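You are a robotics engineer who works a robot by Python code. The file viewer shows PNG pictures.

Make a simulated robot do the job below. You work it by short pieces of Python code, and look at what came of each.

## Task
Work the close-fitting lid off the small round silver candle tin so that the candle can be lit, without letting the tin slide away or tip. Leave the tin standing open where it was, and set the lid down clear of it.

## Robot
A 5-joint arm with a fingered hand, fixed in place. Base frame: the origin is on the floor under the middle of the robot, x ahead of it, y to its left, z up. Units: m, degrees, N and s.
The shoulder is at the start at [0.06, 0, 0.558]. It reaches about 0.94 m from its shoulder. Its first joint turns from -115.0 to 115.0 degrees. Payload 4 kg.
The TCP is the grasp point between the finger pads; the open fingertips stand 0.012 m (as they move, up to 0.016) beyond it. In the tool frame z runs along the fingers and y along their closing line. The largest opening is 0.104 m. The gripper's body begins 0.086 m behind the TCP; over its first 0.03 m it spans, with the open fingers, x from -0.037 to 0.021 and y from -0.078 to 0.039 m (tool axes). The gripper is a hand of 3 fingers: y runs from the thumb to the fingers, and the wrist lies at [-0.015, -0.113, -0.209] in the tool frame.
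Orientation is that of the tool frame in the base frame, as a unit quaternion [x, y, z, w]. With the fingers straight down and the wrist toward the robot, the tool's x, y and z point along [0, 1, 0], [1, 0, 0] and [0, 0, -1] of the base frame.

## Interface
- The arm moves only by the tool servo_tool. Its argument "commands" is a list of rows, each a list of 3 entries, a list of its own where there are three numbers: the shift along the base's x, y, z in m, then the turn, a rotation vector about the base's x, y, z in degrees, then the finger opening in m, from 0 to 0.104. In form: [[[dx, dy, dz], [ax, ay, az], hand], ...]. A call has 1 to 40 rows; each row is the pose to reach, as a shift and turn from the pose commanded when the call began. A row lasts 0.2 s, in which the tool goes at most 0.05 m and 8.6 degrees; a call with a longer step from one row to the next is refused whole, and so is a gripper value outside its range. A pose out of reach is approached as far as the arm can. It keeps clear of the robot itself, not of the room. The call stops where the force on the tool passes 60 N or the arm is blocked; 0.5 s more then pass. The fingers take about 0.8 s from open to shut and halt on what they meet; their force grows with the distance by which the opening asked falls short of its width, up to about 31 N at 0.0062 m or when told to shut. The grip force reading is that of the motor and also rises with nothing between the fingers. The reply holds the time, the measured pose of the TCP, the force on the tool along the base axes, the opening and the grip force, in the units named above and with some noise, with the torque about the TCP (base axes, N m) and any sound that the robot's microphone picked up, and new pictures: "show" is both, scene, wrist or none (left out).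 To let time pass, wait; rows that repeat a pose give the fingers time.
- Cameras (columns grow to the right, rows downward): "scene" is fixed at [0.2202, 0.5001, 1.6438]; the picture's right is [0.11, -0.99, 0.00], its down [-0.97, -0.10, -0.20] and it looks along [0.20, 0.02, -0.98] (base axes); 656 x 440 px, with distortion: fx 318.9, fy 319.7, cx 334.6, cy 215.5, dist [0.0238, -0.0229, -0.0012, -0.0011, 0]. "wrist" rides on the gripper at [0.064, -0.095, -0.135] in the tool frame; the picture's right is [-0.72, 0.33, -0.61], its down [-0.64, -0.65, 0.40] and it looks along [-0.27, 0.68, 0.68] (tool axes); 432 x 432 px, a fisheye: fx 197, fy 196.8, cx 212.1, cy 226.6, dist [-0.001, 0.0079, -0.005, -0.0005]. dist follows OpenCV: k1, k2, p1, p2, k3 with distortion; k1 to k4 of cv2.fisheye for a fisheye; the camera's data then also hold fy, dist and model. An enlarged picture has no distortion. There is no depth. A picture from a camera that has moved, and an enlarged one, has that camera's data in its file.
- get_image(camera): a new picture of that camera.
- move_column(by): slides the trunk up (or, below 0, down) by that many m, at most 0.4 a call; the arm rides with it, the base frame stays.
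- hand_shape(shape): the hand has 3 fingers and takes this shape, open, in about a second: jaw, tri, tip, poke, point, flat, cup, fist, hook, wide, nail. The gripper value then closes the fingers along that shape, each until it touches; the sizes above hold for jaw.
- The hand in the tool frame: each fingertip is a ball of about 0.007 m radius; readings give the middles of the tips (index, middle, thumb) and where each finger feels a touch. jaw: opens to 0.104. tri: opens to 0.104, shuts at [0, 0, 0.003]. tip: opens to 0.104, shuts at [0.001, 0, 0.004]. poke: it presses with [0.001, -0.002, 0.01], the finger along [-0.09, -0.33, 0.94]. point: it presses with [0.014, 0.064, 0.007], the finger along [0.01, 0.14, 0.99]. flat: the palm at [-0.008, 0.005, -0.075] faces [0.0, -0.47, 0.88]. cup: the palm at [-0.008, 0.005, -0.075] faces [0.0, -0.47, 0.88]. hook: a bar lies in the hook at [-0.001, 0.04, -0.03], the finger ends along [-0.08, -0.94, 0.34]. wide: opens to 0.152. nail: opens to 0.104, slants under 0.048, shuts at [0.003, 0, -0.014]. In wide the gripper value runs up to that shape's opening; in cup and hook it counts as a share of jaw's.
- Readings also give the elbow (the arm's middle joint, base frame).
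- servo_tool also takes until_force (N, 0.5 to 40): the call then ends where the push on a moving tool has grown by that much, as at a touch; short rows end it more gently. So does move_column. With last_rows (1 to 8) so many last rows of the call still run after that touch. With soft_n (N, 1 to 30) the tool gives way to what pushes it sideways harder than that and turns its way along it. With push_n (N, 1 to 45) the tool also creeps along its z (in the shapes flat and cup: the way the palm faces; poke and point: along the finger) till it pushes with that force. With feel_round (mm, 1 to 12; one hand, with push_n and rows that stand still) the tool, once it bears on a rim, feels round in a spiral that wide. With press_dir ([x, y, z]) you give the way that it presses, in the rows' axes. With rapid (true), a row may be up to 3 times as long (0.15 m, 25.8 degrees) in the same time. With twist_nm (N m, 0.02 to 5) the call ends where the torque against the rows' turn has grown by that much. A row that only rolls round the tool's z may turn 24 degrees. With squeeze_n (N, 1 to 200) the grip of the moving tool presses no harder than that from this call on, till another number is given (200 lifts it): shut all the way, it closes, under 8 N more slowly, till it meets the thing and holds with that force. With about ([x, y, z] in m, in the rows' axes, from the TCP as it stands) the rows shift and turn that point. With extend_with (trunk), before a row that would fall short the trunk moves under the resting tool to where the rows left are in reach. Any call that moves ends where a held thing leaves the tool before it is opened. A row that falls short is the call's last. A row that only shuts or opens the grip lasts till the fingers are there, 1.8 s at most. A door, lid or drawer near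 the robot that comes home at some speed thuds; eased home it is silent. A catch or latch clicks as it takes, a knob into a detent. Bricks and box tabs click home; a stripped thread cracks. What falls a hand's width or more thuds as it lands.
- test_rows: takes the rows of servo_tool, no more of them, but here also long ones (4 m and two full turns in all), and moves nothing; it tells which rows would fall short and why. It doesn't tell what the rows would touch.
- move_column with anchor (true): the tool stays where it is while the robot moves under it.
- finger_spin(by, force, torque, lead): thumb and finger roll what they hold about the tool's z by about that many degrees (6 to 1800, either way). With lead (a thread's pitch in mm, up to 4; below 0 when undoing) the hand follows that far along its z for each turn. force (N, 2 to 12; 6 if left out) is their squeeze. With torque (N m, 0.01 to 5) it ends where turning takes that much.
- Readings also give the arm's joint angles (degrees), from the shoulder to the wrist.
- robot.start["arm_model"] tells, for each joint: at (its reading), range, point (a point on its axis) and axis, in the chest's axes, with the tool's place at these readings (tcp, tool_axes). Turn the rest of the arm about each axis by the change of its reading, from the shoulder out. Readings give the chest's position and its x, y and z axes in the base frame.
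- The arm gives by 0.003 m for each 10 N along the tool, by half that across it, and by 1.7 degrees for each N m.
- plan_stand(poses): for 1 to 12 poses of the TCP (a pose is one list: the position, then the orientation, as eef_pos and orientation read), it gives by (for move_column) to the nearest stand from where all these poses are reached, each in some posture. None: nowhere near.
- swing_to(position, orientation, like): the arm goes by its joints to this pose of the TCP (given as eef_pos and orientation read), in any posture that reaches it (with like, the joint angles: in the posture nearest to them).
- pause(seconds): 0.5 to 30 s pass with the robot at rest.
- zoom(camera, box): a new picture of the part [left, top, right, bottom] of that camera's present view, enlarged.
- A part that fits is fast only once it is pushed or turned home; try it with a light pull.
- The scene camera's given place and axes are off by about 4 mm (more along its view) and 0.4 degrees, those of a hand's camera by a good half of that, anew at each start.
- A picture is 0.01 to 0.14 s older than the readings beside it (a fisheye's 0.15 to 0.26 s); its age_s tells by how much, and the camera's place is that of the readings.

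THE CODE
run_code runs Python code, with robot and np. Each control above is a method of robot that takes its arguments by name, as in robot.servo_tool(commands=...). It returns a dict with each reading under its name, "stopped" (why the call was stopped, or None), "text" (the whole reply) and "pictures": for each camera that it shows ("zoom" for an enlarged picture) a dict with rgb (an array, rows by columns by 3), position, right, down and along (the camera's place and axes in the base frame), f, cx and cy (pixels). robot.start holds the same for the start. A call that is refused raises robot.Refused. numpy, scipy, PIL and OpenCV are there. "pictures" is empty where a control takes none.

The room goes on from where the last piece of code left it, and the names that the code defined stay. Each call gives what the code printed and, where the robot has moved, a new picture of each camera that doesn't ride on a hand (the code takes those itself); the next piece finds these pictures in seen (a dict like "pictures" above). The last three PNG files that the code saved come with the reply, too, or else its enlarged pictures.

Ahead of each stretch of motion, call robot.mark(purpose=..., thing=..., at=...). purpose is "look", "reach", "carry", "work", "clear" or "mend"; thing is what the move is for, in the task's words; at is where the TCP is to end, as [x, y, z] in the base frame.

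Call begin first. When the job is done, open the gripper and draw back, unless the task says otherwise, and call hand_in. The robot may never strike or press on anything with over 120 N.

Request:
begin()

```text
The code runs in /workdir/runs/start0.
t: 0.0
eef_pos: [0.1345, 0.2807, 1.2121]
orientation: [0.161, 0.862, 0.479, 0.034]
force: [0.3, 0.2, 0.7]
moment: [-0.03, 0.05, 0.01]
finger_gap: 0.1037
gripper_force: 0.2
shape: jaw
fingertips: [[0.0055, 0.0583, 0.0031], [-0.0103, 0.0592, 0.0037], [0.0, -0.0585, 0.002]]
joint angles: [-71.4, -17.8, 0.0, 43.6, 0.0, 60.0, 5.4]
elbow: [0.0362, -0.0657, 0.8944]
trunk travel left (down, up): [-0.071, 0.919]
chest position: [0.0001, 0.0014, 0.558]
chest axes: [[1.0, 0.0, 0.0], [0.0, 1.0, -0.0001], [0.0, 0.0001, 1.0]]
at 0 s; pictures: scene
```

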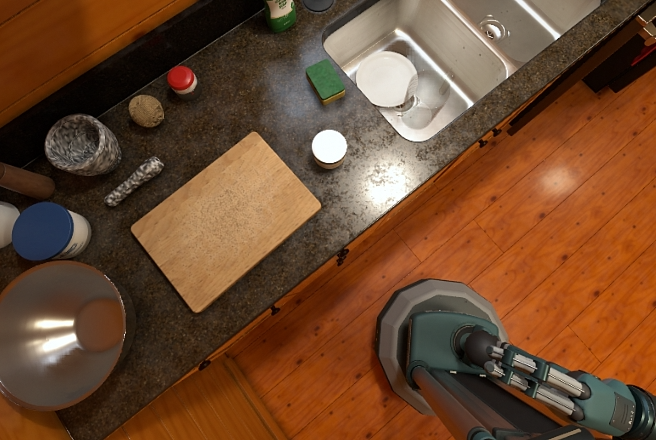

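```python
import pprint
s=robot.start
for k,v in s.items():
    if k!='pictures': print(k, v)
for c,p in s['pictures'].items():
    print(c,{k:v for k,v in p.items() if k!='rgb'})
z=robot.zoom(camera='scene',box=[295,115,365,185])
print(z['text'])
print({k:v for k,v in z['pictures']['zoom'].items() if k!='rgb'})
w=robot.get_image(camera='wrist')
print(w['text'])
from PIL import Image
Image.fromarray(z['pictures']['zoom']['rgb']).save('z.png')
Image.fromarray(w['pictures']['wrist']['rgb']).save('w.png')
Image.fromarray(s['pictures']['scene']['rgb']).resize((1312,880),Image.LANCZOS).save('s.png')
print({k:v for k,v in w['pictures']['wrist'].items() if k!='rgb'})
```

```text
stopped None
text t: 0.0
eef_pos: [0.1345, 0.2807, 1.2121]
orientation: [0.161, 0.862, 0.479, 0.034]
force: [0.3, 0.2, 0.7]
moment: [-0.03, 0.05, 0.01]
finger_gap: 0.1037
gripper_force: 0.2
shape: jaw
fingertips: [[0.0055, 0.0583, 0.0031], [-0.0103, 0.0592, 0.0037], [0.0, -0.0585, 0.002]]
joint angles: [-71.4, -17.8, 0.0, 43.6, 0.0, 60.0, 5.4]
elbow: [0.0362, -0.0657, 0.8944]
trunk travel left (down, up): [-0.071, 0.919]
chest position: [0.0001, 0.0014, 0.558]
chest axes: [[1.0, 0.0, 0.0], [0.0, 1.0, -0.0001], [0.0, 0.0001, 1.0]]
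t 0.0
eef_pos [0.1345, 0.2807, 1.2121]
orientation [0.161, 0.862, 0.479, 0.034]
force [0.3, 0.2, 0.7]
moment [-0.03, 0.05, 0.01]
finger_gap 0.1037
gripper_force 0.2
shape jaw
fingertips [[0.0055, 0.0583, 0.0031], [-0.0103, 0.0592, 0.0037], [0.0, -0.0585, 0.002]]
joint angles [-71.4, -17.8, 0.0, 43.6, 0.0, 60.0, 5.4]
elbow [0.0362, -0.0657, 0.8944]
trunk travel left (down, up) [-0.071, 0.919]
chest position [0.0001, 0.0014, 0.558]
chest axes [[1.0, 0.0, 0.0], [0.0, 1.0, -0.0001], [0.0, 0.0001, 1.0]]
arm_model {'at': [-71.43, -17.76, 0.0, 43.65, 0.0, 60.0, 5.42], 'range': [[-112.0, 112.0], [-18.0, 155.0], [0.0, 0.0], [2.0, 147.0], [0.0, 0.0], [-115.0, 115.0], [-172.0, 172.0]], 'point': [[0.06, 0.0, -0.0999], [0.06, 0.0, 0.0001], [0.0501, -0.0295, 0.097], [0.0384, -0.0645, 0.3347], [0.0435, -0.0494, 0.4531], [0.077, 0.0504, 0.67], [0.0992, 0.1166, 0.6751]], 'axis': [[0.0, 0.0001, -1.0], [-0.9479, 0.3185, 0.0], [0.0, 0.0, 0.0], [-0.9479, 0.3185, 0.0], [0.0, 0.0, 0.0], [-0.9479, 0.3185, 0.0], [0.3177, 0.9455, 0.0718]], 'slides': [False, False, False, False, False, False, False], 'tcp': [0.1351, 0.2811, 0.6533], 'tool_axes': [[-0.9458, 0.3107, 0.0942], [0.2445, 0.4909, 0.8362], [0.2135, 0.814, -0.5402]]}
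scene {'position': array([0.2202, 0.5001, 1.6438]), 'right': array([ 0.1066, -0.9943,  0.    ]), 'down': array([-0.9747, -0.1045, -0.1977]), 'along': array([ 0.1966,  0.0211, -0.9803]), 'f': 318.9, 'cx': 334.6, 'cy': 215.5, 'fy': 319.7, 'dist': array([ 0.0238, -0.0229, -0.0012, -0.0011,  0.    ]), 'model': 'radial', 'age_s': 0.022}
wrist {'position': array([0.0216, 0.1458, 1.2115]), 'right': array([ 0.6287, -0.5613,  0.5382]), 'down': array([ 0.5339, -0.1917, -0.8235]), 'along': array([0.5654, 0.8051, 0.1791]), 'f': 197.0, 'cx': 212.1, 'cy': 226.6, 'fy': 196.8, 'dist': array([-0.001 ,  0.0079, -0.005 , -0.0005]), 'model': 'fisheye', 'age_s': 0.207}
6.38 times; it has an f, cx and cy of its own
{'position': array([0.2202, 0.5001, 1.6438]), 'right': array([ 0.1066, -0.9943,  0.    ]), 'down': array([-0.9747, -0.1045, -0.1977]), 'along': array([ 0.1966,  0.0211, -0.9803]), 'f': 2034.9, 'cx': 357.1, 'cy': 637.5, 'age_s': 0.022}
taken
{'position': array([0.0216, 0.1458, 1.2115]), 'right': array([ 0.6287, -0.5613,  0.5382]), 'down': array([ 0.5339, -0.1917, -0.8235]), 'along': array([0.5654, 0.8051, 0.1791]), 'f': 197.0, 'cx': 212.1, 'cy': 226.6, 'fy': 196.8, 'dist': array([-0.001 ,  0.0079, -0.005 , -0.0005]), 'model': 'fisheye', 'age_s': 0.207}
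at 0 s; pictures: z.png, w.png, s.png
```

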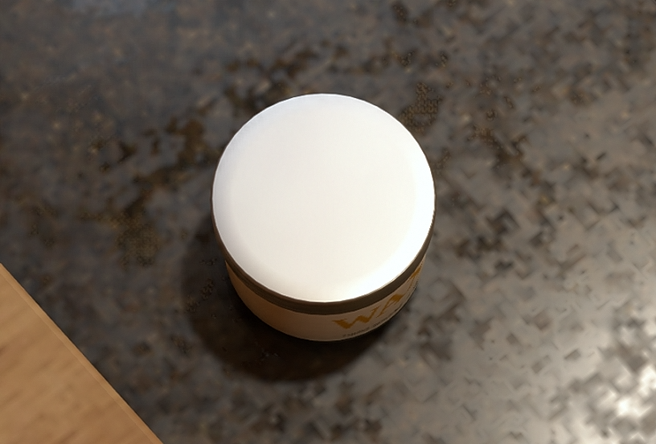

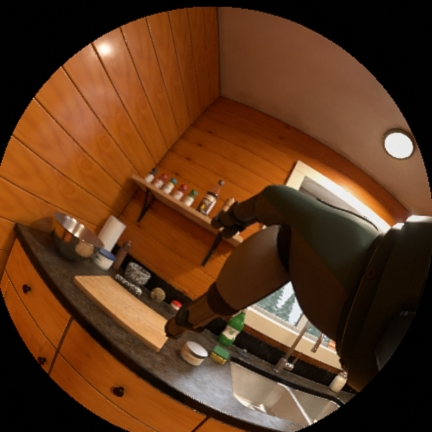

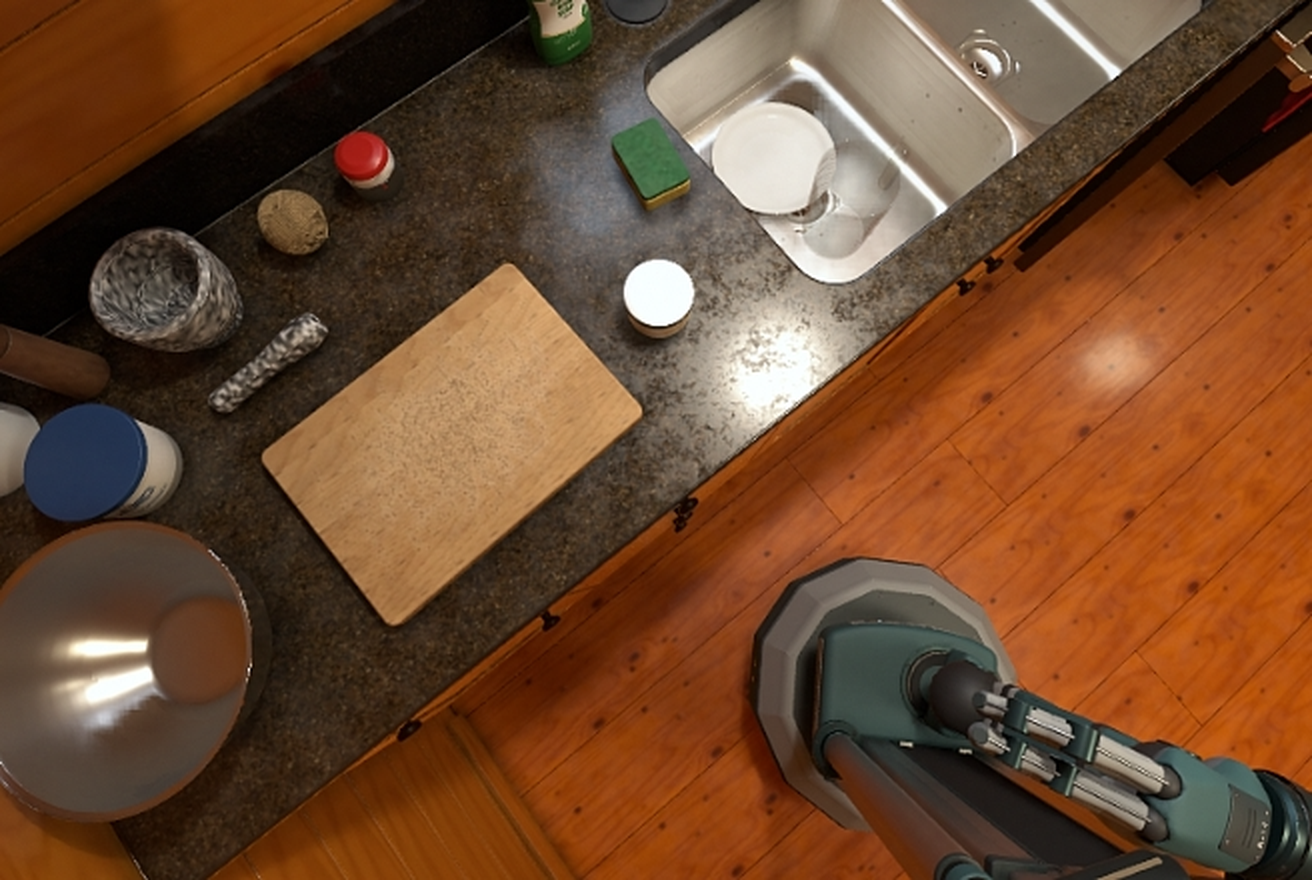

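```python
z1=z['pictures']['zoom']
z2r=robot.zoom(camera='wrist',box=[166,325,222,381]); z2=z2r['pictures']['zoom']
print(z2r['text'],{k:v for k,v in z2.items() if k!='rgb'}, z2['rgb'].shape, z1['rgb'].shape)
Image.fromarray(z2['rgb']).resize((864,864),Image.LANCZOS).save('z2.png')
z3r=robot.zoom(camera='wrist',box=[100,250,320,432]); z3=z3r['pictures']['zoom']
Image.fromarray(z3['rgb']).save('z3.png')
Image.fromarray(z1['rgb']).resize((1312,888),Image.LANCZOS).save('z1.png')
```

```text
4.61 times; it has an f, cx and cy of its own {'position': array([0.0216, 0.1458, 1.2115]), 'right': array([ 0.6287, -0.5613,  0.5382]), 'down': array([ 0.5339, -0.1917, -0.8235]), 'along': array([0.5654, 0.8051, 0.1791]), 'f': 907.7, 'cx': 325.2, 'cy': -496.4, 'age_s': 0.207} (432, 432, 3) (444, 656, 3)
at 0 s; pictures: z2.png, z3.png, z1.png
```

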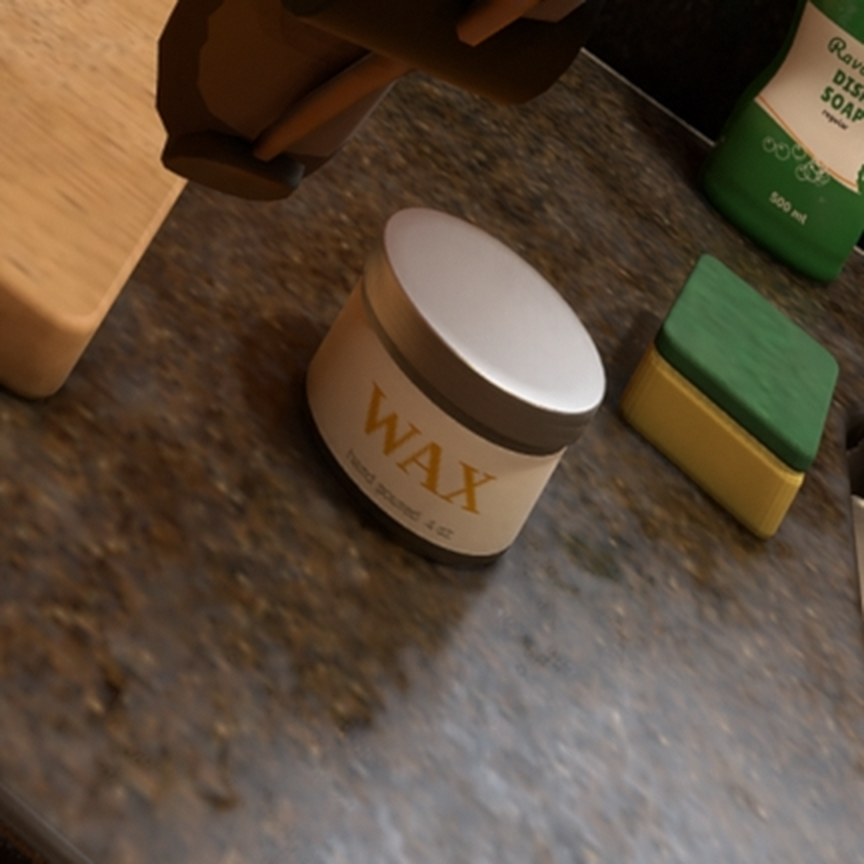

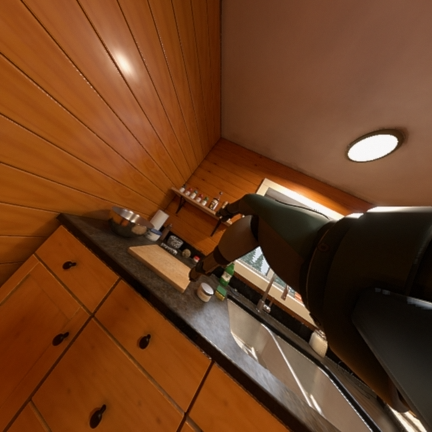

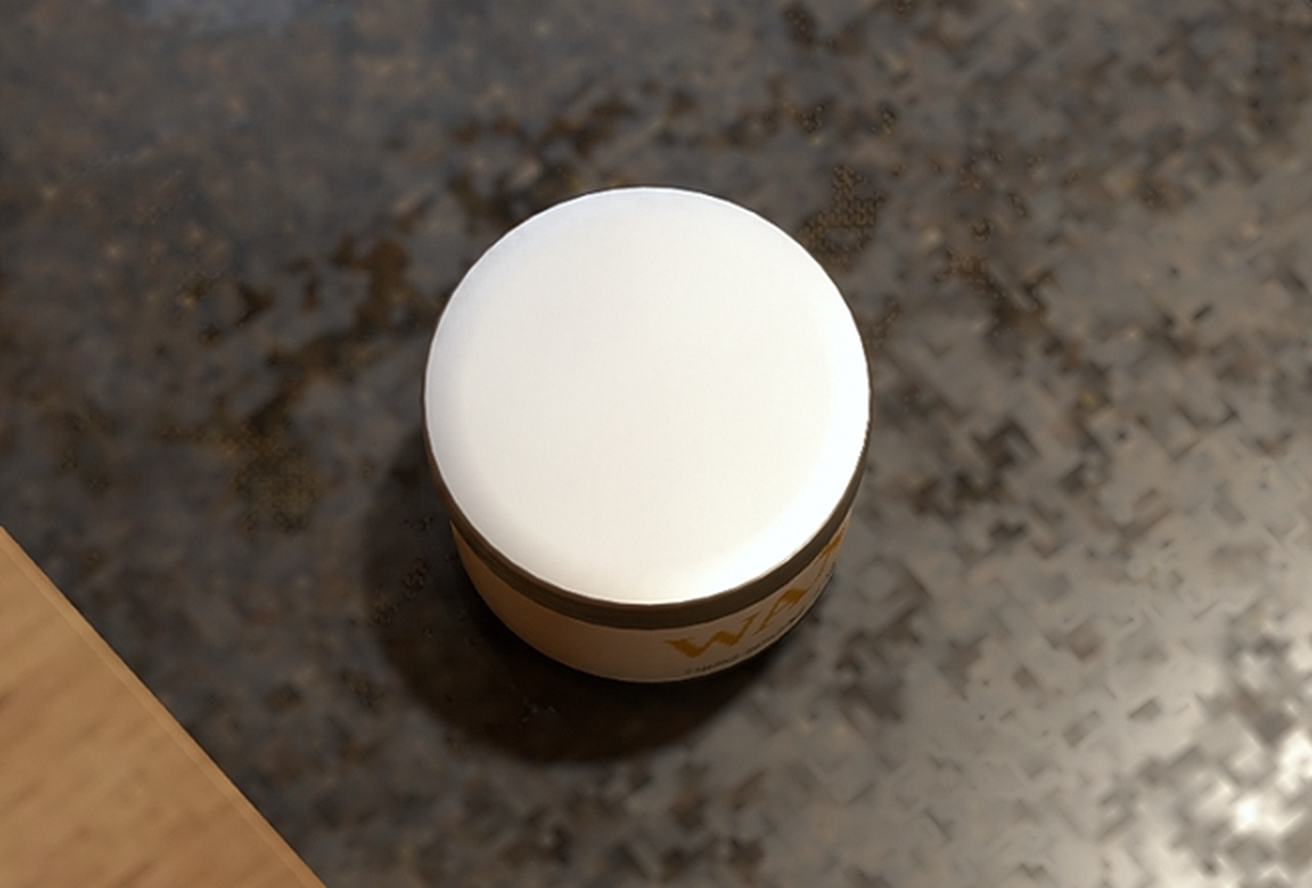

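```python
from scipy.spatial.transform import Rotation as R
from scipy.optimize import least_squares
import cv2
def ray(p,u,v):
    d=np.array(p['along'])+np.array(p['right'])*(u-p['cx'])/p['f']+np.array(p['down'])*(v-p['cy'])/p.get('fy',p['f'])
    return d/np.linalg.norm(d)
def proj(p,X):
    X=np.atleast_2d(X)-p['position']
    zz=X@p['along']
    return np.c_[p['cx']+p['f']*(X@p['right'])/zz,p['cy']+p.get('fy',p['f'])*(X@p['down'])/zz]
def tri(ps):
    A=np.zeros((3,3));b=np.zeros(3)
    for o,d in ps:
        M=np.eye(3)-np.outer(d,d);A+=M;b+=M@o
    X=np.linalg.solve(A,b)
    return X,[np.linalg.norm(np.cross(X-o,d)) for o,d in ps]
def atz(p,u,v,zz):
    d=ray(p,u,v);o=np.array(p['position']);return o+d*(zz-o[2])/d[2]
X,e=tri([(z1['position'],ray(z1,646.5/2-.25,395/2-.25)),(z2['position'],ray(z2,494/2-.25,311/2-.25))])
print(X,e)
print('dia scene',np.linalg.norm(atz(z1,424/2,395/2,X[2])-atz(z1,871/2,395/2,X[2])))
a=atz(z2,392/2,213/2,X[2]);b=atz(z2,598/2,406/2,X[2]);print(a,b,np.linalg.norm(a-b))
def circ(c,r,zz,n=120):
    t=np.linspace(0,2*np.pi,n);return np.c_[c[0]+r*np.cos(t),c[1]+r*np.sin(t),np.full(n,zz)]
def overlay(p,curves,fn,sc=2):
    im=cv2.resize(p['rgb'],None,fx=sc,fy=sc,interpolation=cv2.INTER_CUBIC)
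    for cu,col in curves:
        q=(proj(p,cu)+.5)*sc-.5
        for u,v in q: cv2.circle(im,(int(round(u)),int(round(v))),1,col,-1)
    Image.fromarray(im).save(fn)
cs=[(circ(X,.038,X[2]),(255,0,0)),(circ(X,.038,X[2]-.012),(0,255,0)),(circ(X,.037,X[2]-.055),(0,255,255))]
overlay(z1,cs,'o1.png');overlay(z2,cs,'o2.png')
```

```text
[0.51804005 0.54395644 0.95657869] [np.float64(0.0005883181911645975), np.float64(0.0005883181911647432)]
dia scene 0.08050722742693571
[0.49793252 0.58034184 0.95657869] [0.54049241 0.51040484 0.95657869] 0.08186897219452212
at 0 s; pictures: o1.png, o2.png
```

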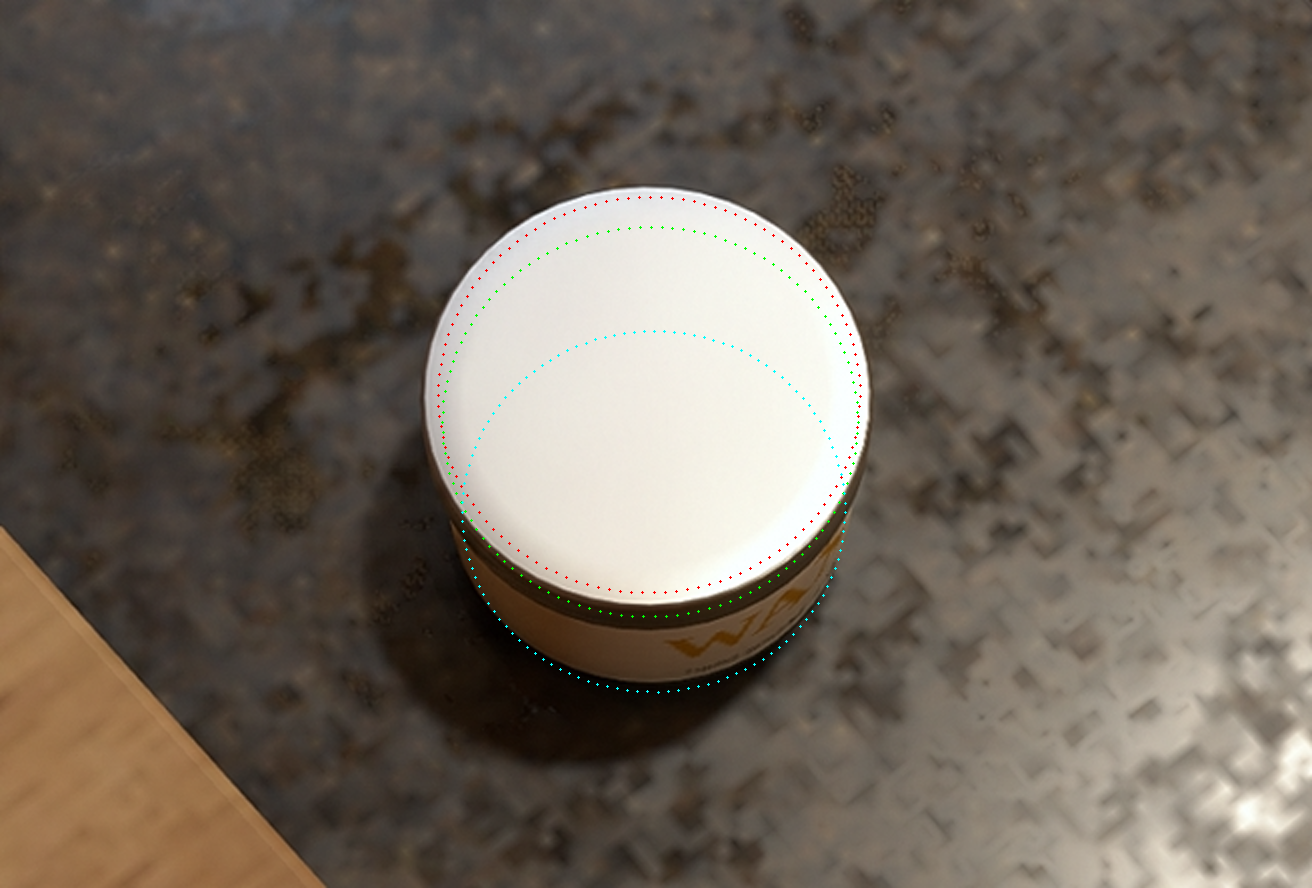

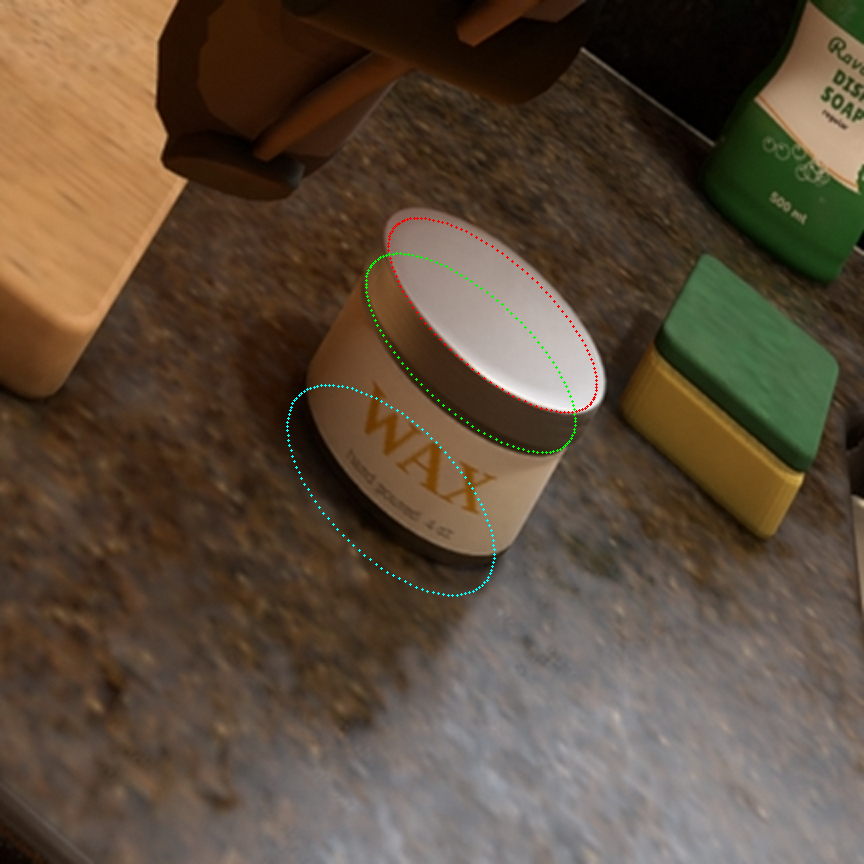

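```python
sc=s['pictures']['scene']
K=np.array([[sc['f'],0,sc['cx']],[0,sc['fy'],sc['cy']],[0,0,1]])
def sray(u,v):
    x,y=cv2.undistortPoints(np.array([[[u,v]]],float),K,sc['dist'])[0,0]
    d=sc['along']+x*sc['right']+y*sc['down'];return d/np.linalg.norm(d)
def sat(u,v,zz):
    d=sray(u,v);return sc['position']+d*(zz-sc['position'][2])/d[2]
for n,(u,v,zz) in dict(edge1=(345,247,.91),edge2=(500,125,.91),edge3=(200,362,.91),sink1=(400,135,.91),sink2=(420,141,.91),sink3=(325,45,.91),board1=(321,206,.93),board2=(254,132,.93),board3=(197,313,.93),sponge=(328,103,.91),red=(183,85,.95),soap=(283,25,.91),bright=(378,178,.91),back=(265,95,.91)).items():
    print(n,sat(u,v,zz).round(3))
am=s['arm_model']
def fk(q,chest=np.array([0.0001,0.0014,0.558])):
    p=np.array(am['tcp']);Rm=np.array(am['tool_axes']).T
    for i in reversed(range(7)):
        a=np.array(am['axis'][i])
        if not a.any(): continue
        r=R.from_rotvec(a/np.linalg.norm(a)*np.radians(q[i]-am['at'][i]))
        o=np.array(am['point'][i]);p=o+r.apply(p-o);Rm=r.as_matrix()@Rm
    return p+chest,Rm
print(fk(am['at']), R.from_quat(s['orientation']).as_matrix())
def q7(x): return [x[0],x[1],0,x[2],0,x[3],x[4]]
def ik_down(P,cz,x0=(-50,40,60,40,0)):
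    ch=np.array([0.0001,0.0014,cz])
    def f(x):
        p,Rm=fk(q7(x),ch);return np.r_[(p-P)*10,Rm[:,2]-[0,0,-1]]
    r=least_squares(f,x0);p,Rm=fk(q7(r.x),ch);return r.x,Rm,r.cost
for cz in (0.858,0.958,1.058,1.158):
  for P in ([.518,.544,.953],[.518,.544,1.03]):
    x,Rm,c=ik_down(np.array(P),cz);print(cz,P,x.round(1),c,Rm[:,1].round(3))
x,Rm,c=ik_down(np.array([.518,.544,.953]),1.058)
qg=R.from_matrix(Rm).as_quat();print(qg)
print(robot.plan_stand(poses=[[.518,.544,.953,*qg],[.518,.544,1.03,*qg]]))
zh=robot.zoom(camera='scene',box=[440,300,656,440])
```

```text
edge1 [0.297 0.484 0.91 ]
edge2 [0.637 0.133 0.91 ]
edge3 [0.02  0.768 0.91 ]
sink1 [0.585 0.377 0.91 ]
sink2 [0.575 0.327 0.91 ]
sink3 [0.815 0.589 0.91 ]
board1 [0.382 0.549 0.93 ]
board2 [0.545 0.729 0.93 ]
board3 [0.121 0.785 0.93 ]
sponge [0.652 0.563 0.91 ]
red [0.637 0.91  0.95 ]
soap [0.862 0.706 0.91 ]
bright [0.47  0.422 0.91 ]
back [0.656 0.724 0.91 ]
(array([0.1352, 0.2825, 1.2113]), array([[-0.9458,  0.2445,  0.2135],
       [ 0.3107,  0.4909,  0.814 ],
       [ 0.0942,  0.8362, -0.5402]])) [[-0.94582227  0.24509935  0.21294727]
 [ 0.3102719   0.4890522   0.81520506]
 [ 0.0956639   0.83711065 -0.53860391]]
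0.858 [0.518, 0.544, 0.953] [-48.6  39.9  45.2  57.9  -0. ] 4.0755242344222625e-12 [ 0.661  0.75  -0.   ]
0.858 [0.518, 0.544, 1.03] [-48.6  51.1  12.3  77.6   0.3] 0.0007081290314638471 [0.664 0.747 0.034]
0.958 [0.518, 0.544, 0.953] [-48.6  38.8  63.2  41.   -0. ] 4.07552413773e-12 [ 0.661  0.75  -0.   ]
0.958 [0.518, 0.544, 1.03] [-48.6  38.9  50.6  53.5  -0. ] 4.075524136155219e-12 [ 0.661  0.75  -0.   ]
1.058 [0.518, 0.544, 0.953] [-48.6  43.3  72.   27.7  -0. ] 4.075524136239261e-12 [ 0.661  0.75  -0.   ]
1.058 [0.518, 0.544, 1.03] [-48.6  39.4  65.8  37.7  -0. ] 4.075533406736711e-12 [ 0.661  0.75  -0.   ]
1.158 [0.518, 0.544, 0.953] [-48.6  51.3  74.9  16.8  -0. ] 4.076620467434916e-12 [ 0.661  0.75  -0.   ]
1.158 [0.518, 0.544, 1.03] [-48.6  44.8  73.2  25.   -0. ] 4.075524145122926e-12 [ 0.661  0.75  -0.   ]
[ 3.53240799e-01  9.35532435e-01 -2.66279870e-05  1.52417102e-05]
{'stopped': None, 'text': 'by: 0.6', 'by': 0.6, 'pictures': {}}
at 0 s; pictures: scene, 007_zoom.png
```

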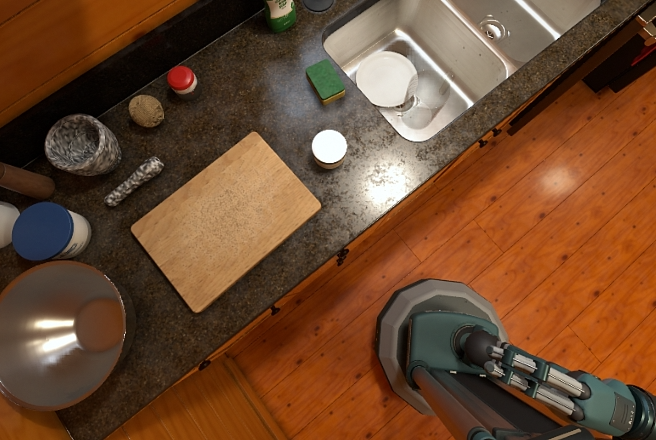

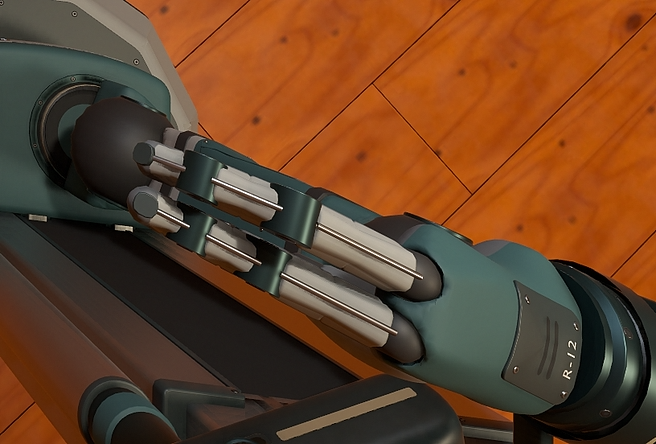

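```python
SH=np.array([0.0601,0.0014])
def pose_of(P,pitch,roll=0.):
    # pose that this 5-joint arm can take: TCP at P, tool z 'pitch' deg below level
    tot=pitch+53.0
    def f(x):
        q=[x[0],x[1],0,x[2],0,tot-x[1]-x[2],roll]
        p,Rm=fk(q,np.array([0.0001,0.0014,P[2]-0.0]));return p-P
    r=least_squares(f,[-50,30,70]);x=r.x
    return fk([x[0],x[1],0,x[2],0,tot-x[1]-x[2],roll])[1]
print(pose_of(np.array([.518,.544,.953]),90).round(3))
def mkrows(poses,cur,hand):
    p0=np.array(cur['eef_pos']);R0=R.from_quat(cur['orientation'])
    rows=[]
    for i,(p,Rm) in enumerate(poses):
        h=hand[i] if np.ndim(hand) else hand
        rows.append([list(map(float,p-p0)),list(map(float,np.degrees((R.from_matrix(Rm)*R0.inv()).as_rotvec()))),float(h)])
    return rows
def steps(rows):
    a=np.array([[0,0,0]]+[r[0] for r in rows]);b=R.from_rotvec(np.radians([[0,0,0]]+[r[1] for r in rows]))
    return np.linalg.norm(np.diff(a,axis=0),axis=1).round(3),np.degrees((b[1:]*b[:-1].inv()).magnitude()).round(1)
def ease(n): 
    t=np.arange(1,n+1)/n;return (1-np.cos(np.pi*t))/2
def ik_pose(P,Rm,cz,x0=(-55,20,60,40,0)):
    def f(x):
        p,Rq=fk(q7(x),np.array([.0001,.0014,cz]));return np.r_[(p-P)*5,R.from_matrix(Rq@Rm.T).as_rotvec()]
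    r=least_squares(f,x0);return r.x.round(1),round(r.cost,7)
P0=np.array(s['eef_pos']);Pm=np.array([0.345,0.425,1.095])
path1=[]
for u in ease(11):
    P=P0+(Pm-P0)*u
    path1.append((P,pose_of(P,32.7+(48-32.7)*u,5.4*(1-u))))
for P,Rm in path1: print(P.round(3),ik_pose(P,Rm,.558))
for cz in (.658,.758,.858,.958): print(cz,ik_pose(*path1[-1],cz))
rows1=mkrows(path1,s,0.104);print(steps(rows1))
print(robot.test_rows(commands=rows1)['text'])
```

```text
[[-0.75   0.661  0.   ]
 [ 0.661  0.75   0.   ]
 [-0.     0.    -1.   ]]
[0.139 0.284 1.21 ] (array([-70.9, -17.8,  44.2,  59.7,   5.3]), np.float64(0.0))
[0.151 0.292 1.203] (array([-69.2, -17.4,  45.3,  59. ,   5. ]), np.float64(0.0))
[0.171 0.306 1.192] (array([-66.9, -16.4,  46.8,  58. ,   4.5]), np.float64(0.0))
[0.196 0.323 1.178] (array([-64.2, -14.7,  48. ,  56.9,   3.8]), np.float64(0.0))
[0.225 0.343 1.162] (array([-61.7, -12.2,  48.5,  55.9,   3.1]), np.float64(0.0))
[0.255 0.363 1.145] (array([-59.4,  -9. ,  48.1,  55.4,   2.3]), np.float64(0.0))
[0.283 0.383 1.129] (array([-57.6,  -5.3,  46.6,  55.2,   1.6]), np.float64(0.0))
[0.309 0.4   1.115] (array([-56.2,  -1.5,  44.2,  55.6,   0.9]), np.float64(0.0))
[0.328 0.414 1.104] (array([-55.2,   1.9,  41.6,  56.3,   0.4]), np.float64(0.0))
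[0.341 0.422 1.097] (array([-54.6,   4.2,  39.5,  56.9,   0.1]), np.float64(0.0))
[0.345 0.425 1.095] (array([-54.4,   5.1,  38.7,  57.2,   0. ]), np.float64(0.0))
0.658 (array([-54.4, -10.3,  76.8,  34.5,   0. ]), np.float64(0.0))
0.758 (array([-54.4, -16.6,  99.6,  18. ,   0. ]), np.float64(0.0))
0.858 (array([-54.4, -18.1, 117. ,   2.1,   0. ]), np.float64(0.0))
0.958 (array([-54.4, -14.6, 130.5, -14.9,   0. ]), np.float64(0.0))
(array([0.006, 0.017, 0.026, 0.034, 0.038, 0.04 , 0.038, 0.034, 0.026,
       0.017, 0.006]), array([0.7, 1.9, 2.8, 3.3, 3.4, 3.2, 2.8, 2.4, 1.8, 1.1, 0.4]))
every row is in reach
fingertips at the last pose, as now bent (base frame): [[0.367, 0.466, 1.131], [0.382, 0.457, 1.131], [0.321, 0.391, 1.054]]
at 0 s; pictures: scene
```

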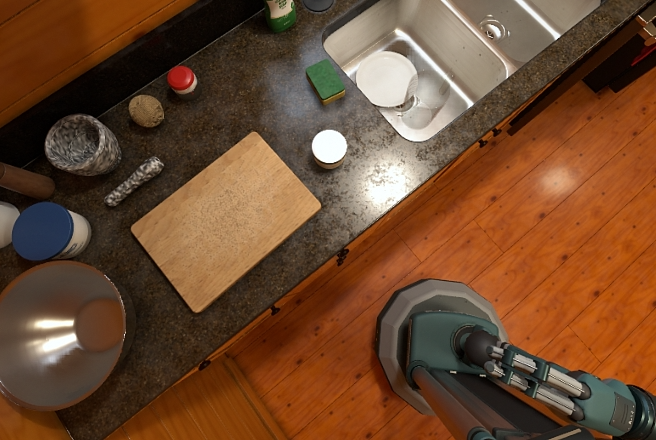

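```python
Pm=np.array([0.372,0.445,1.085])
path1=[]
for u in ease(11):
    P=P0+(Pm-P0)*u
    path1.append((P,pose_of(P,32.7+(50-32.7)*u,5.4*(1-u))))
for cz in (.558,.658,.758,.858,.958): print(cz,ik_pose(*path1[-1],cz))
rows1=mkrows(path1,s,0.104);print(steps(rows1))
t=robot.test_rows(commands=rows1)['text'];print(t)
if 'every row' in t:
    robot.mark(purpose='reach',thing='lid of the candle tin',at=[0.518,0.544,0.952])
    r=robot.servo_tool(commands=rows1);print(r['text'])
    r=robot.move_column(by=0.4,anchor=True);print(r['text'])
    w=robot.get_image(camera='wrist')['pictures']['wrist']
    Image.fromarray(w['rgb']).resize((864,864),Image.LANCZOS).save('w.png')
```

```text
0.558 (array([-53.3,  14.2,  26.2,  62.6,   0. ]), np.float64(0.0))
0.658 (array([-53.3,  -4.8,  71.8,  36. ,   0. ]), np.float64(0.0))
0.758 (array([-53.3, -11. ,  95. ,  18.9,   0. ]), np.float64(0.0))
0.858 (array([-53.3, -12.2, 112.3,   2.9,   0. ]), np.float64(0.0))
0.958 (array([-53.3,  -8.4, 125.3, -13.9,   0. ]), np.float64(0.0))
(array([0.006, 0.019, 0.029, 0.038, 0.043, 0.045, 0.043, 0.038, 0.029,
       0.019, 0.006]), array([0.8, 2.1, 3.1, 3.6, 3.7, 3.5, 3.1, 2.5, 1.9, 1.2, 0.4]))
every row is in reach
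fingertips at the last pose, as now bent (base frame): [[0.395, 0.486, 1.119], [0.41, 0.477, 1.119], [0.346, 0.41, 1.045]]
t: 2.7
eef_pos: [0.373, 0.4453, 1.0839]
orientation: [0.295, 0.893, 0.323, 0.108]
force: [0.9, 0.4, 1.2]
moment: [0.01, -0.01, 0.01]
finger_gap: 0.1037
gripper_force: 0.0
shape: jaw
fingertips: [[0.0055, 0.0583, 0.0031], [-0.0103, 0.0592, 0.0037], [0.0, -0.0585, 0.002]]
joint angles: [-53.4, 14.3, 0.0, 26.3, 0.0, 62.6, 0.0]
elbow: [0.1319, 0.0965, 0.8782]
joints allow a turn about the tool's z of: [0.0, 0.0]
trunk travel left (down, up): [-0.071, 0.919]
chest position: [0.0001, 0.0014, 0.558]
chest axes: [[1.0, 0.0, 0.0001], [0.0, 1.0, -0.0001], [-0.0001, 0.0001, 1.0]]
t: 5.7
eef_pos: [0.3734, 0.4452, 1.0839]
orientation: [0.295, 0.893, 0.323, 0.108]
force: [-0.1, 0.1, 0.1]
moment: [0.0, 0.0, 0.0]
finger_gap: 0.1037
gripper_force: 0.0
shape: jaw
fingertips: [[0.0055, 0.0583, 0.0031], [-0.0103, 0.0592, 0.0037], [0.0, -0.0585, 0.002]]
joint angles: [-53.3, 8.3, 0.0, 39.3, 0.0, 55.5, -0.1]
elbow: [0.1097, 0.0688, 0.9048]
out of reach, approached as far as the arm can: row 1
trunk travel left (down, up): [-0.087, 0.903]
chest position: [0.0003, 0.0013, 0.5723]
chest axes: [[1.0, 0.0, 0.0], [0.0, 1.0, -0.0002], [0.0, 0.0002, 1.0]]
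at 6 s; pictures: scene, w.png
```

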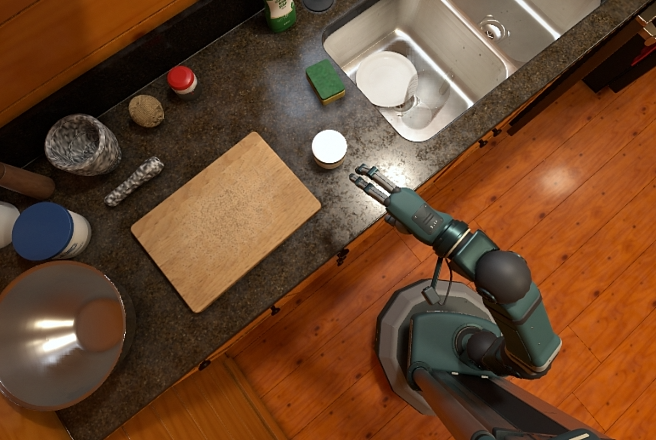

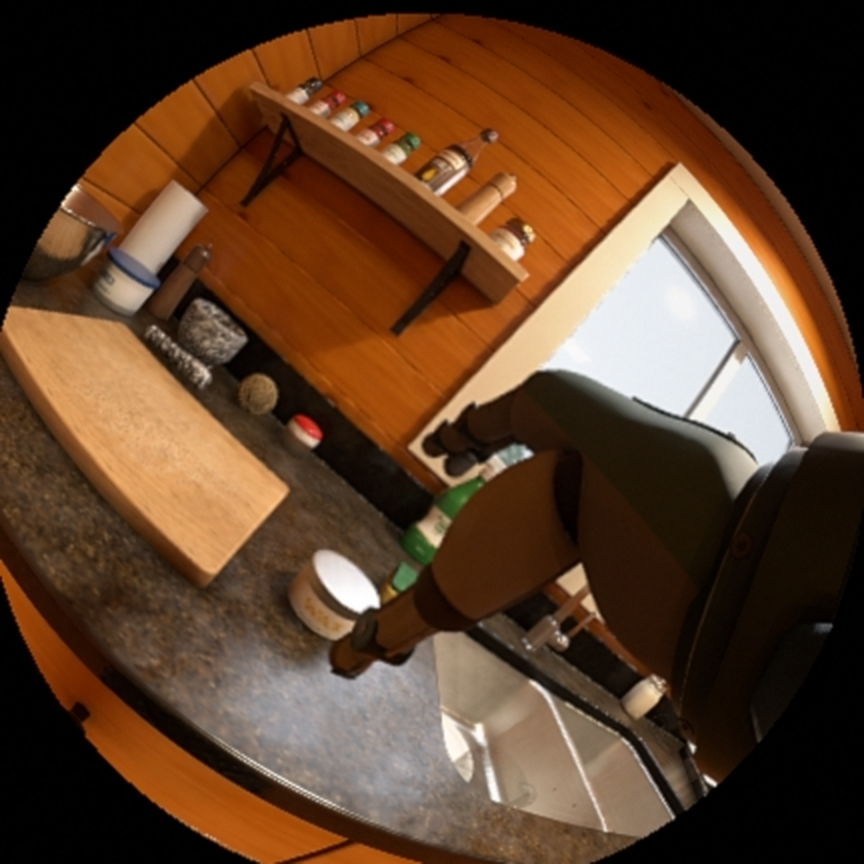

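```python
z4=robot.zoom(camera='wrist',box=[132,262,202,332])['pictures']['zoom']
cs=[(circ(X,.040,X[2]),(255,0,0)),(circ(X,.040,X[2]-.010),(0,255,0)),(circ(X,.038,X[2]-.047),(0,255,255))]
overlay(z4,cs,'o4.png')
r=robot.move_column(by=0.384,anchor=True);print(r['text'])
```

```text
t: 8.1
eef_pos: [0.3718, 0.4462, 1.0827]
orientation: [0.295, 0.892, 0.324, 0.108]
force: [0.1, 0.2, -0.9]
moment: [0.04, -0.01, -0.01]
finger_gap: 0.1037
gripper_force: 0.1
shape: jaw
fingertips: [[0.0055, 0.0583, 0.0031], [-0.0103, 0.0592, 0.0037], [0.0, -0.0585, 0.002]]
joint angles: [-53.4, 4.3, 0.0, 48.6, 0.0, 50.2, 0.0]
elbow: [0.0976, 0.0485, 0.9257]
out of reach, approached as far as the arm can: row 1
trunk travel left (down, up): [-0.103, 0.887]
chest position: [-0.0002, 0.0001, 0.5913]
chest axes: [[1.0, 0.0, 0.0001], [0.0, 1.0, 0.0], [-0.0001, 0.0, 1.0]]
at 8 s; pictures: scene, o4.png
```

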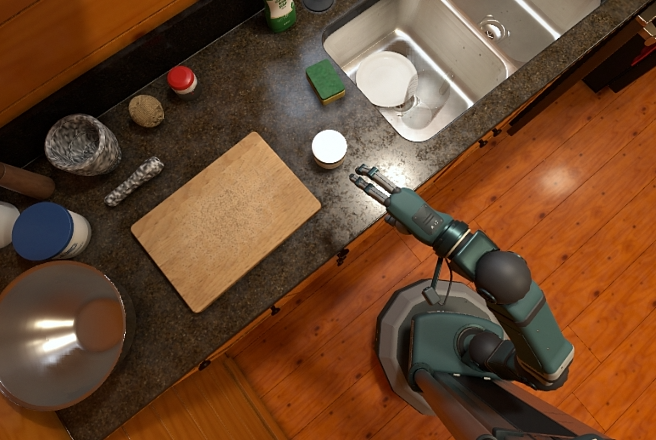

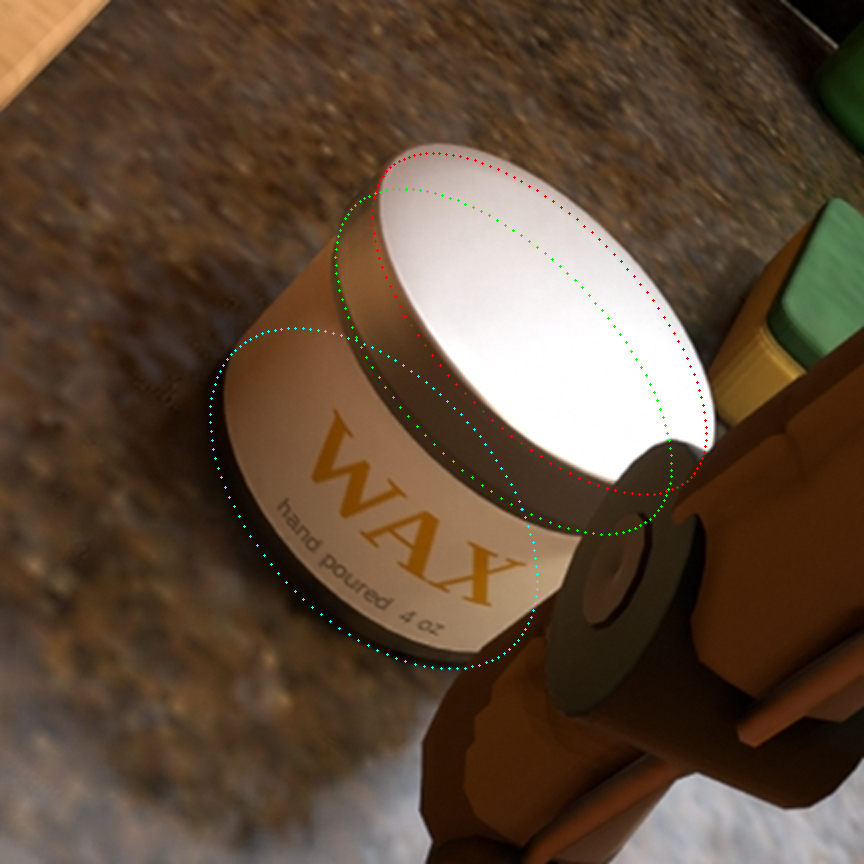

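```python
for cz in (.591,.607,.623,.639): print(cz,ik_pose(*path1[-1],cz))
r=robot.move_column(by=0.368,anchor=True);print(r['text'])
```

```text
0.591 (array([-53.3,   4.2,  48.3,  50.5,   0. ]), np.float64(0.0))
0.607 (array([-53.3,   1.4,  55.1,  46.5,   0. ]), np.float64(0.0))
0.623 (array([-53.3,  -0.9,  61. ,  42.9,   0. ]), np.float64(0.0))
0.639 (array([-53.3,  -2.8,  66.2,  39.6,   0. ]), np.float64(0.0))
t: 14.3
eef_pos: [0.3729, 0.4442, 1.0814]
orientation: [0.295, 0.892, 0.324, 0.108]
force: [-0.4, 0.3, 0.4]
moment: [0.0, 0.02, -0.01]
finger_gap: 0.1037
gripper_force: 0.0
shape: jaw
fingertips: [[0.0055, 0.0583, 0.0031], [-0.0103, 0.0592, 0.0037], [0.0, -0.0585, 0.002]]
joint angles: [-53.4, -8.1, 0.0, 125.0, 0.0, -13.8, 0.0]
elbow: [0.0527, -0.0076, 1.2944]
trunk travel left (down, up): [-0.471, 0.519]
chest position: [0.001, -0.0001, 0.9553]
chest axes: [[1.0, 0.0, 0.0], [0.0, 1.0, -0.0002], [0.0, 0.0002, 1.0]]
at 14 s; pictures: scene
```

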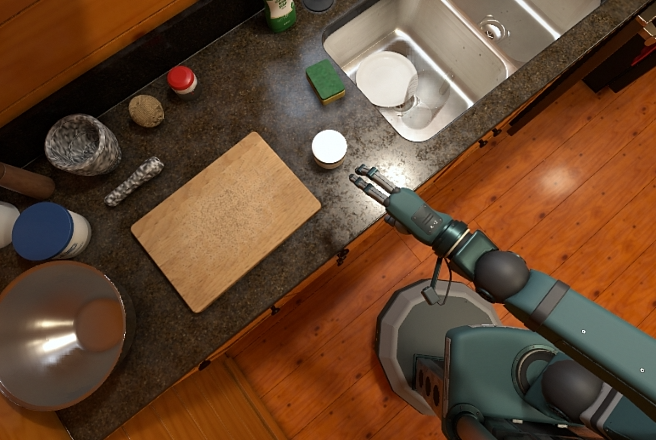

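```python
Pa=np.array(r['eef_pos']);Pb=np.array([0.5185,0.5445,0.992])
path2=[]
for u in ease(10):
    P=Pa+(Pb-Pa)*np.array([u,u,u**1.7])
    path2.append((P,pose_of(P,50+40*u)))
rows2=mkrows(path2,r,0.104);print(steps(rows2))
t=robot.test_rows(commands=rows2)['text'];print(t)
if 'every row' in t:
    r=robot.servo_tool(commands=rows2);print(r['text'])
    w=robot.get_image(camera='wrist')['pictures']['wrist']
    Image.fromarray(w['rgb']).resize((864,864),Image.LANCZOS).save('w.png')
```

```text
(array([0.004, 0.013, 0.02 , 0.026, 0.03 , 0.032, 0.03 , 0.025, 0.016,
       0.006]), array([1. , 2.9, 4.5, 5.6, 6.2, 6.2, 5.6, 4.4, 2.9, 1. ]))
every row is in reach
fingertips at the last pose, as now bent (base frame): [[0.552, 0.593, 0.99], [0.565, 0.583, 0.989], [0.479, 0.501, 0.991]]
t: 16.8
eef_pos: [0.5183, 0.5459, 0.9939]
orientation: [0.353, 0.935, 0.002, 0.0]
force: [-0.3, 0.8, 0.2]
moment: [-0.02, 0.01, 0.0]
finger_gap: 0.1037
gripper_force: 0.1
shape: jaw
fingertips: [[0.0055, 0.0583, 0.0031], [-0.0103, 0.0592, 0.0037], [0.0, -0.0585, 0.002]]
joint angles: [-48.7, 38.8, 0.0, 56.3, 0.0, 47.9, 0.2]
elbow: [0.2183, 0.1834, 1.1989]
joints allow a turn about the tool's z of: [0.0, 0.0]
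trunk travel left (down, up): [-0.471, 0.519]
chest position: [0.0009, -0.0002, 0.9553]
chest axes: [[1.0, 0.0, 0.0001], [0.0, 1.0, -0.0001], [-0.0001, 0.0001, 1.0]]
at 17 s; pictures: scene, w.png
```

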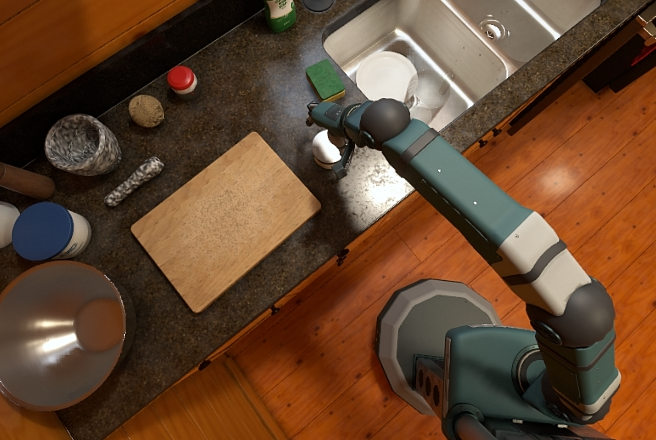

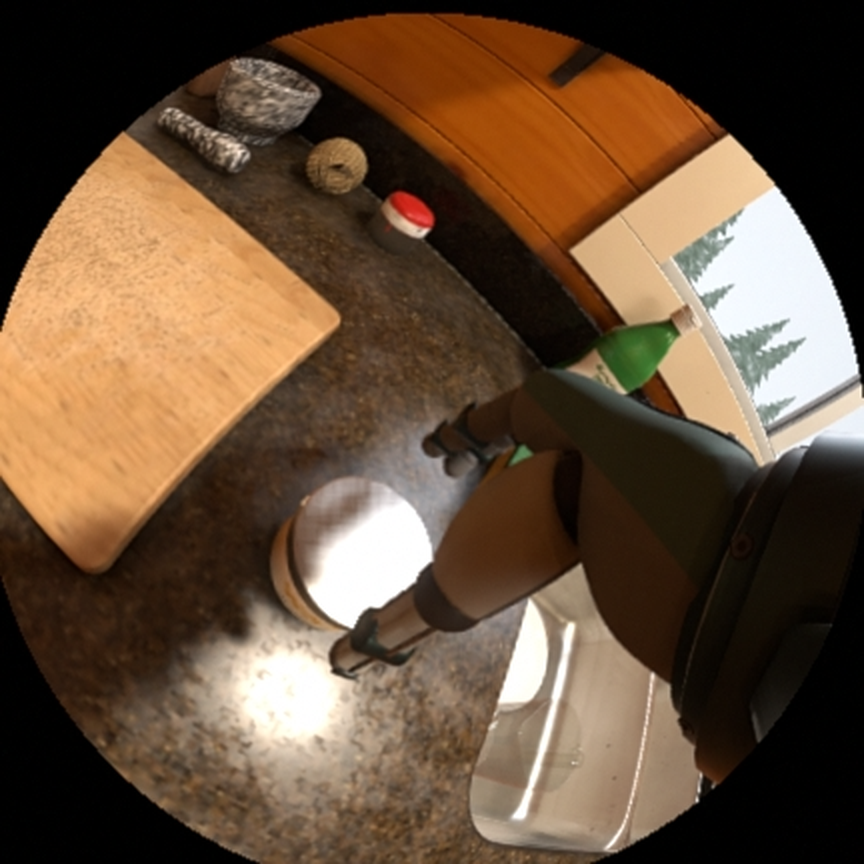

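```python
z5=robot.zoom(camera='wrist',box=[126,228,226,328])['pictures']['zoom']
print({k:v for k,v in z5.items() if k!='rgb'})
overlay(z5,cs,'o5.png')
Image.fromarray(z5['rgb']).resize((864,864),Image.LANCZOS).save('z5.png')
Image.fromarray(z4['rgb']).resize((864,864),Image.LANCZOS).save('z4.png')
```

```text
{'position': array([0.4073, 0.5167, 1.129 ]), 'right': array([ 0.7558, -0.2334,  0.6119]), 'down': array([ 0.0478, -0.9122, -0.407 ]), 'along': array([ 0.6531,  0.3368, -0.6782]), 'f': 715.7, 'cx': 373.6, 'cy': -5.4, 'age_s': 0.206}
at 17 s; pictures: o5.png, z5.png, z4.png
```

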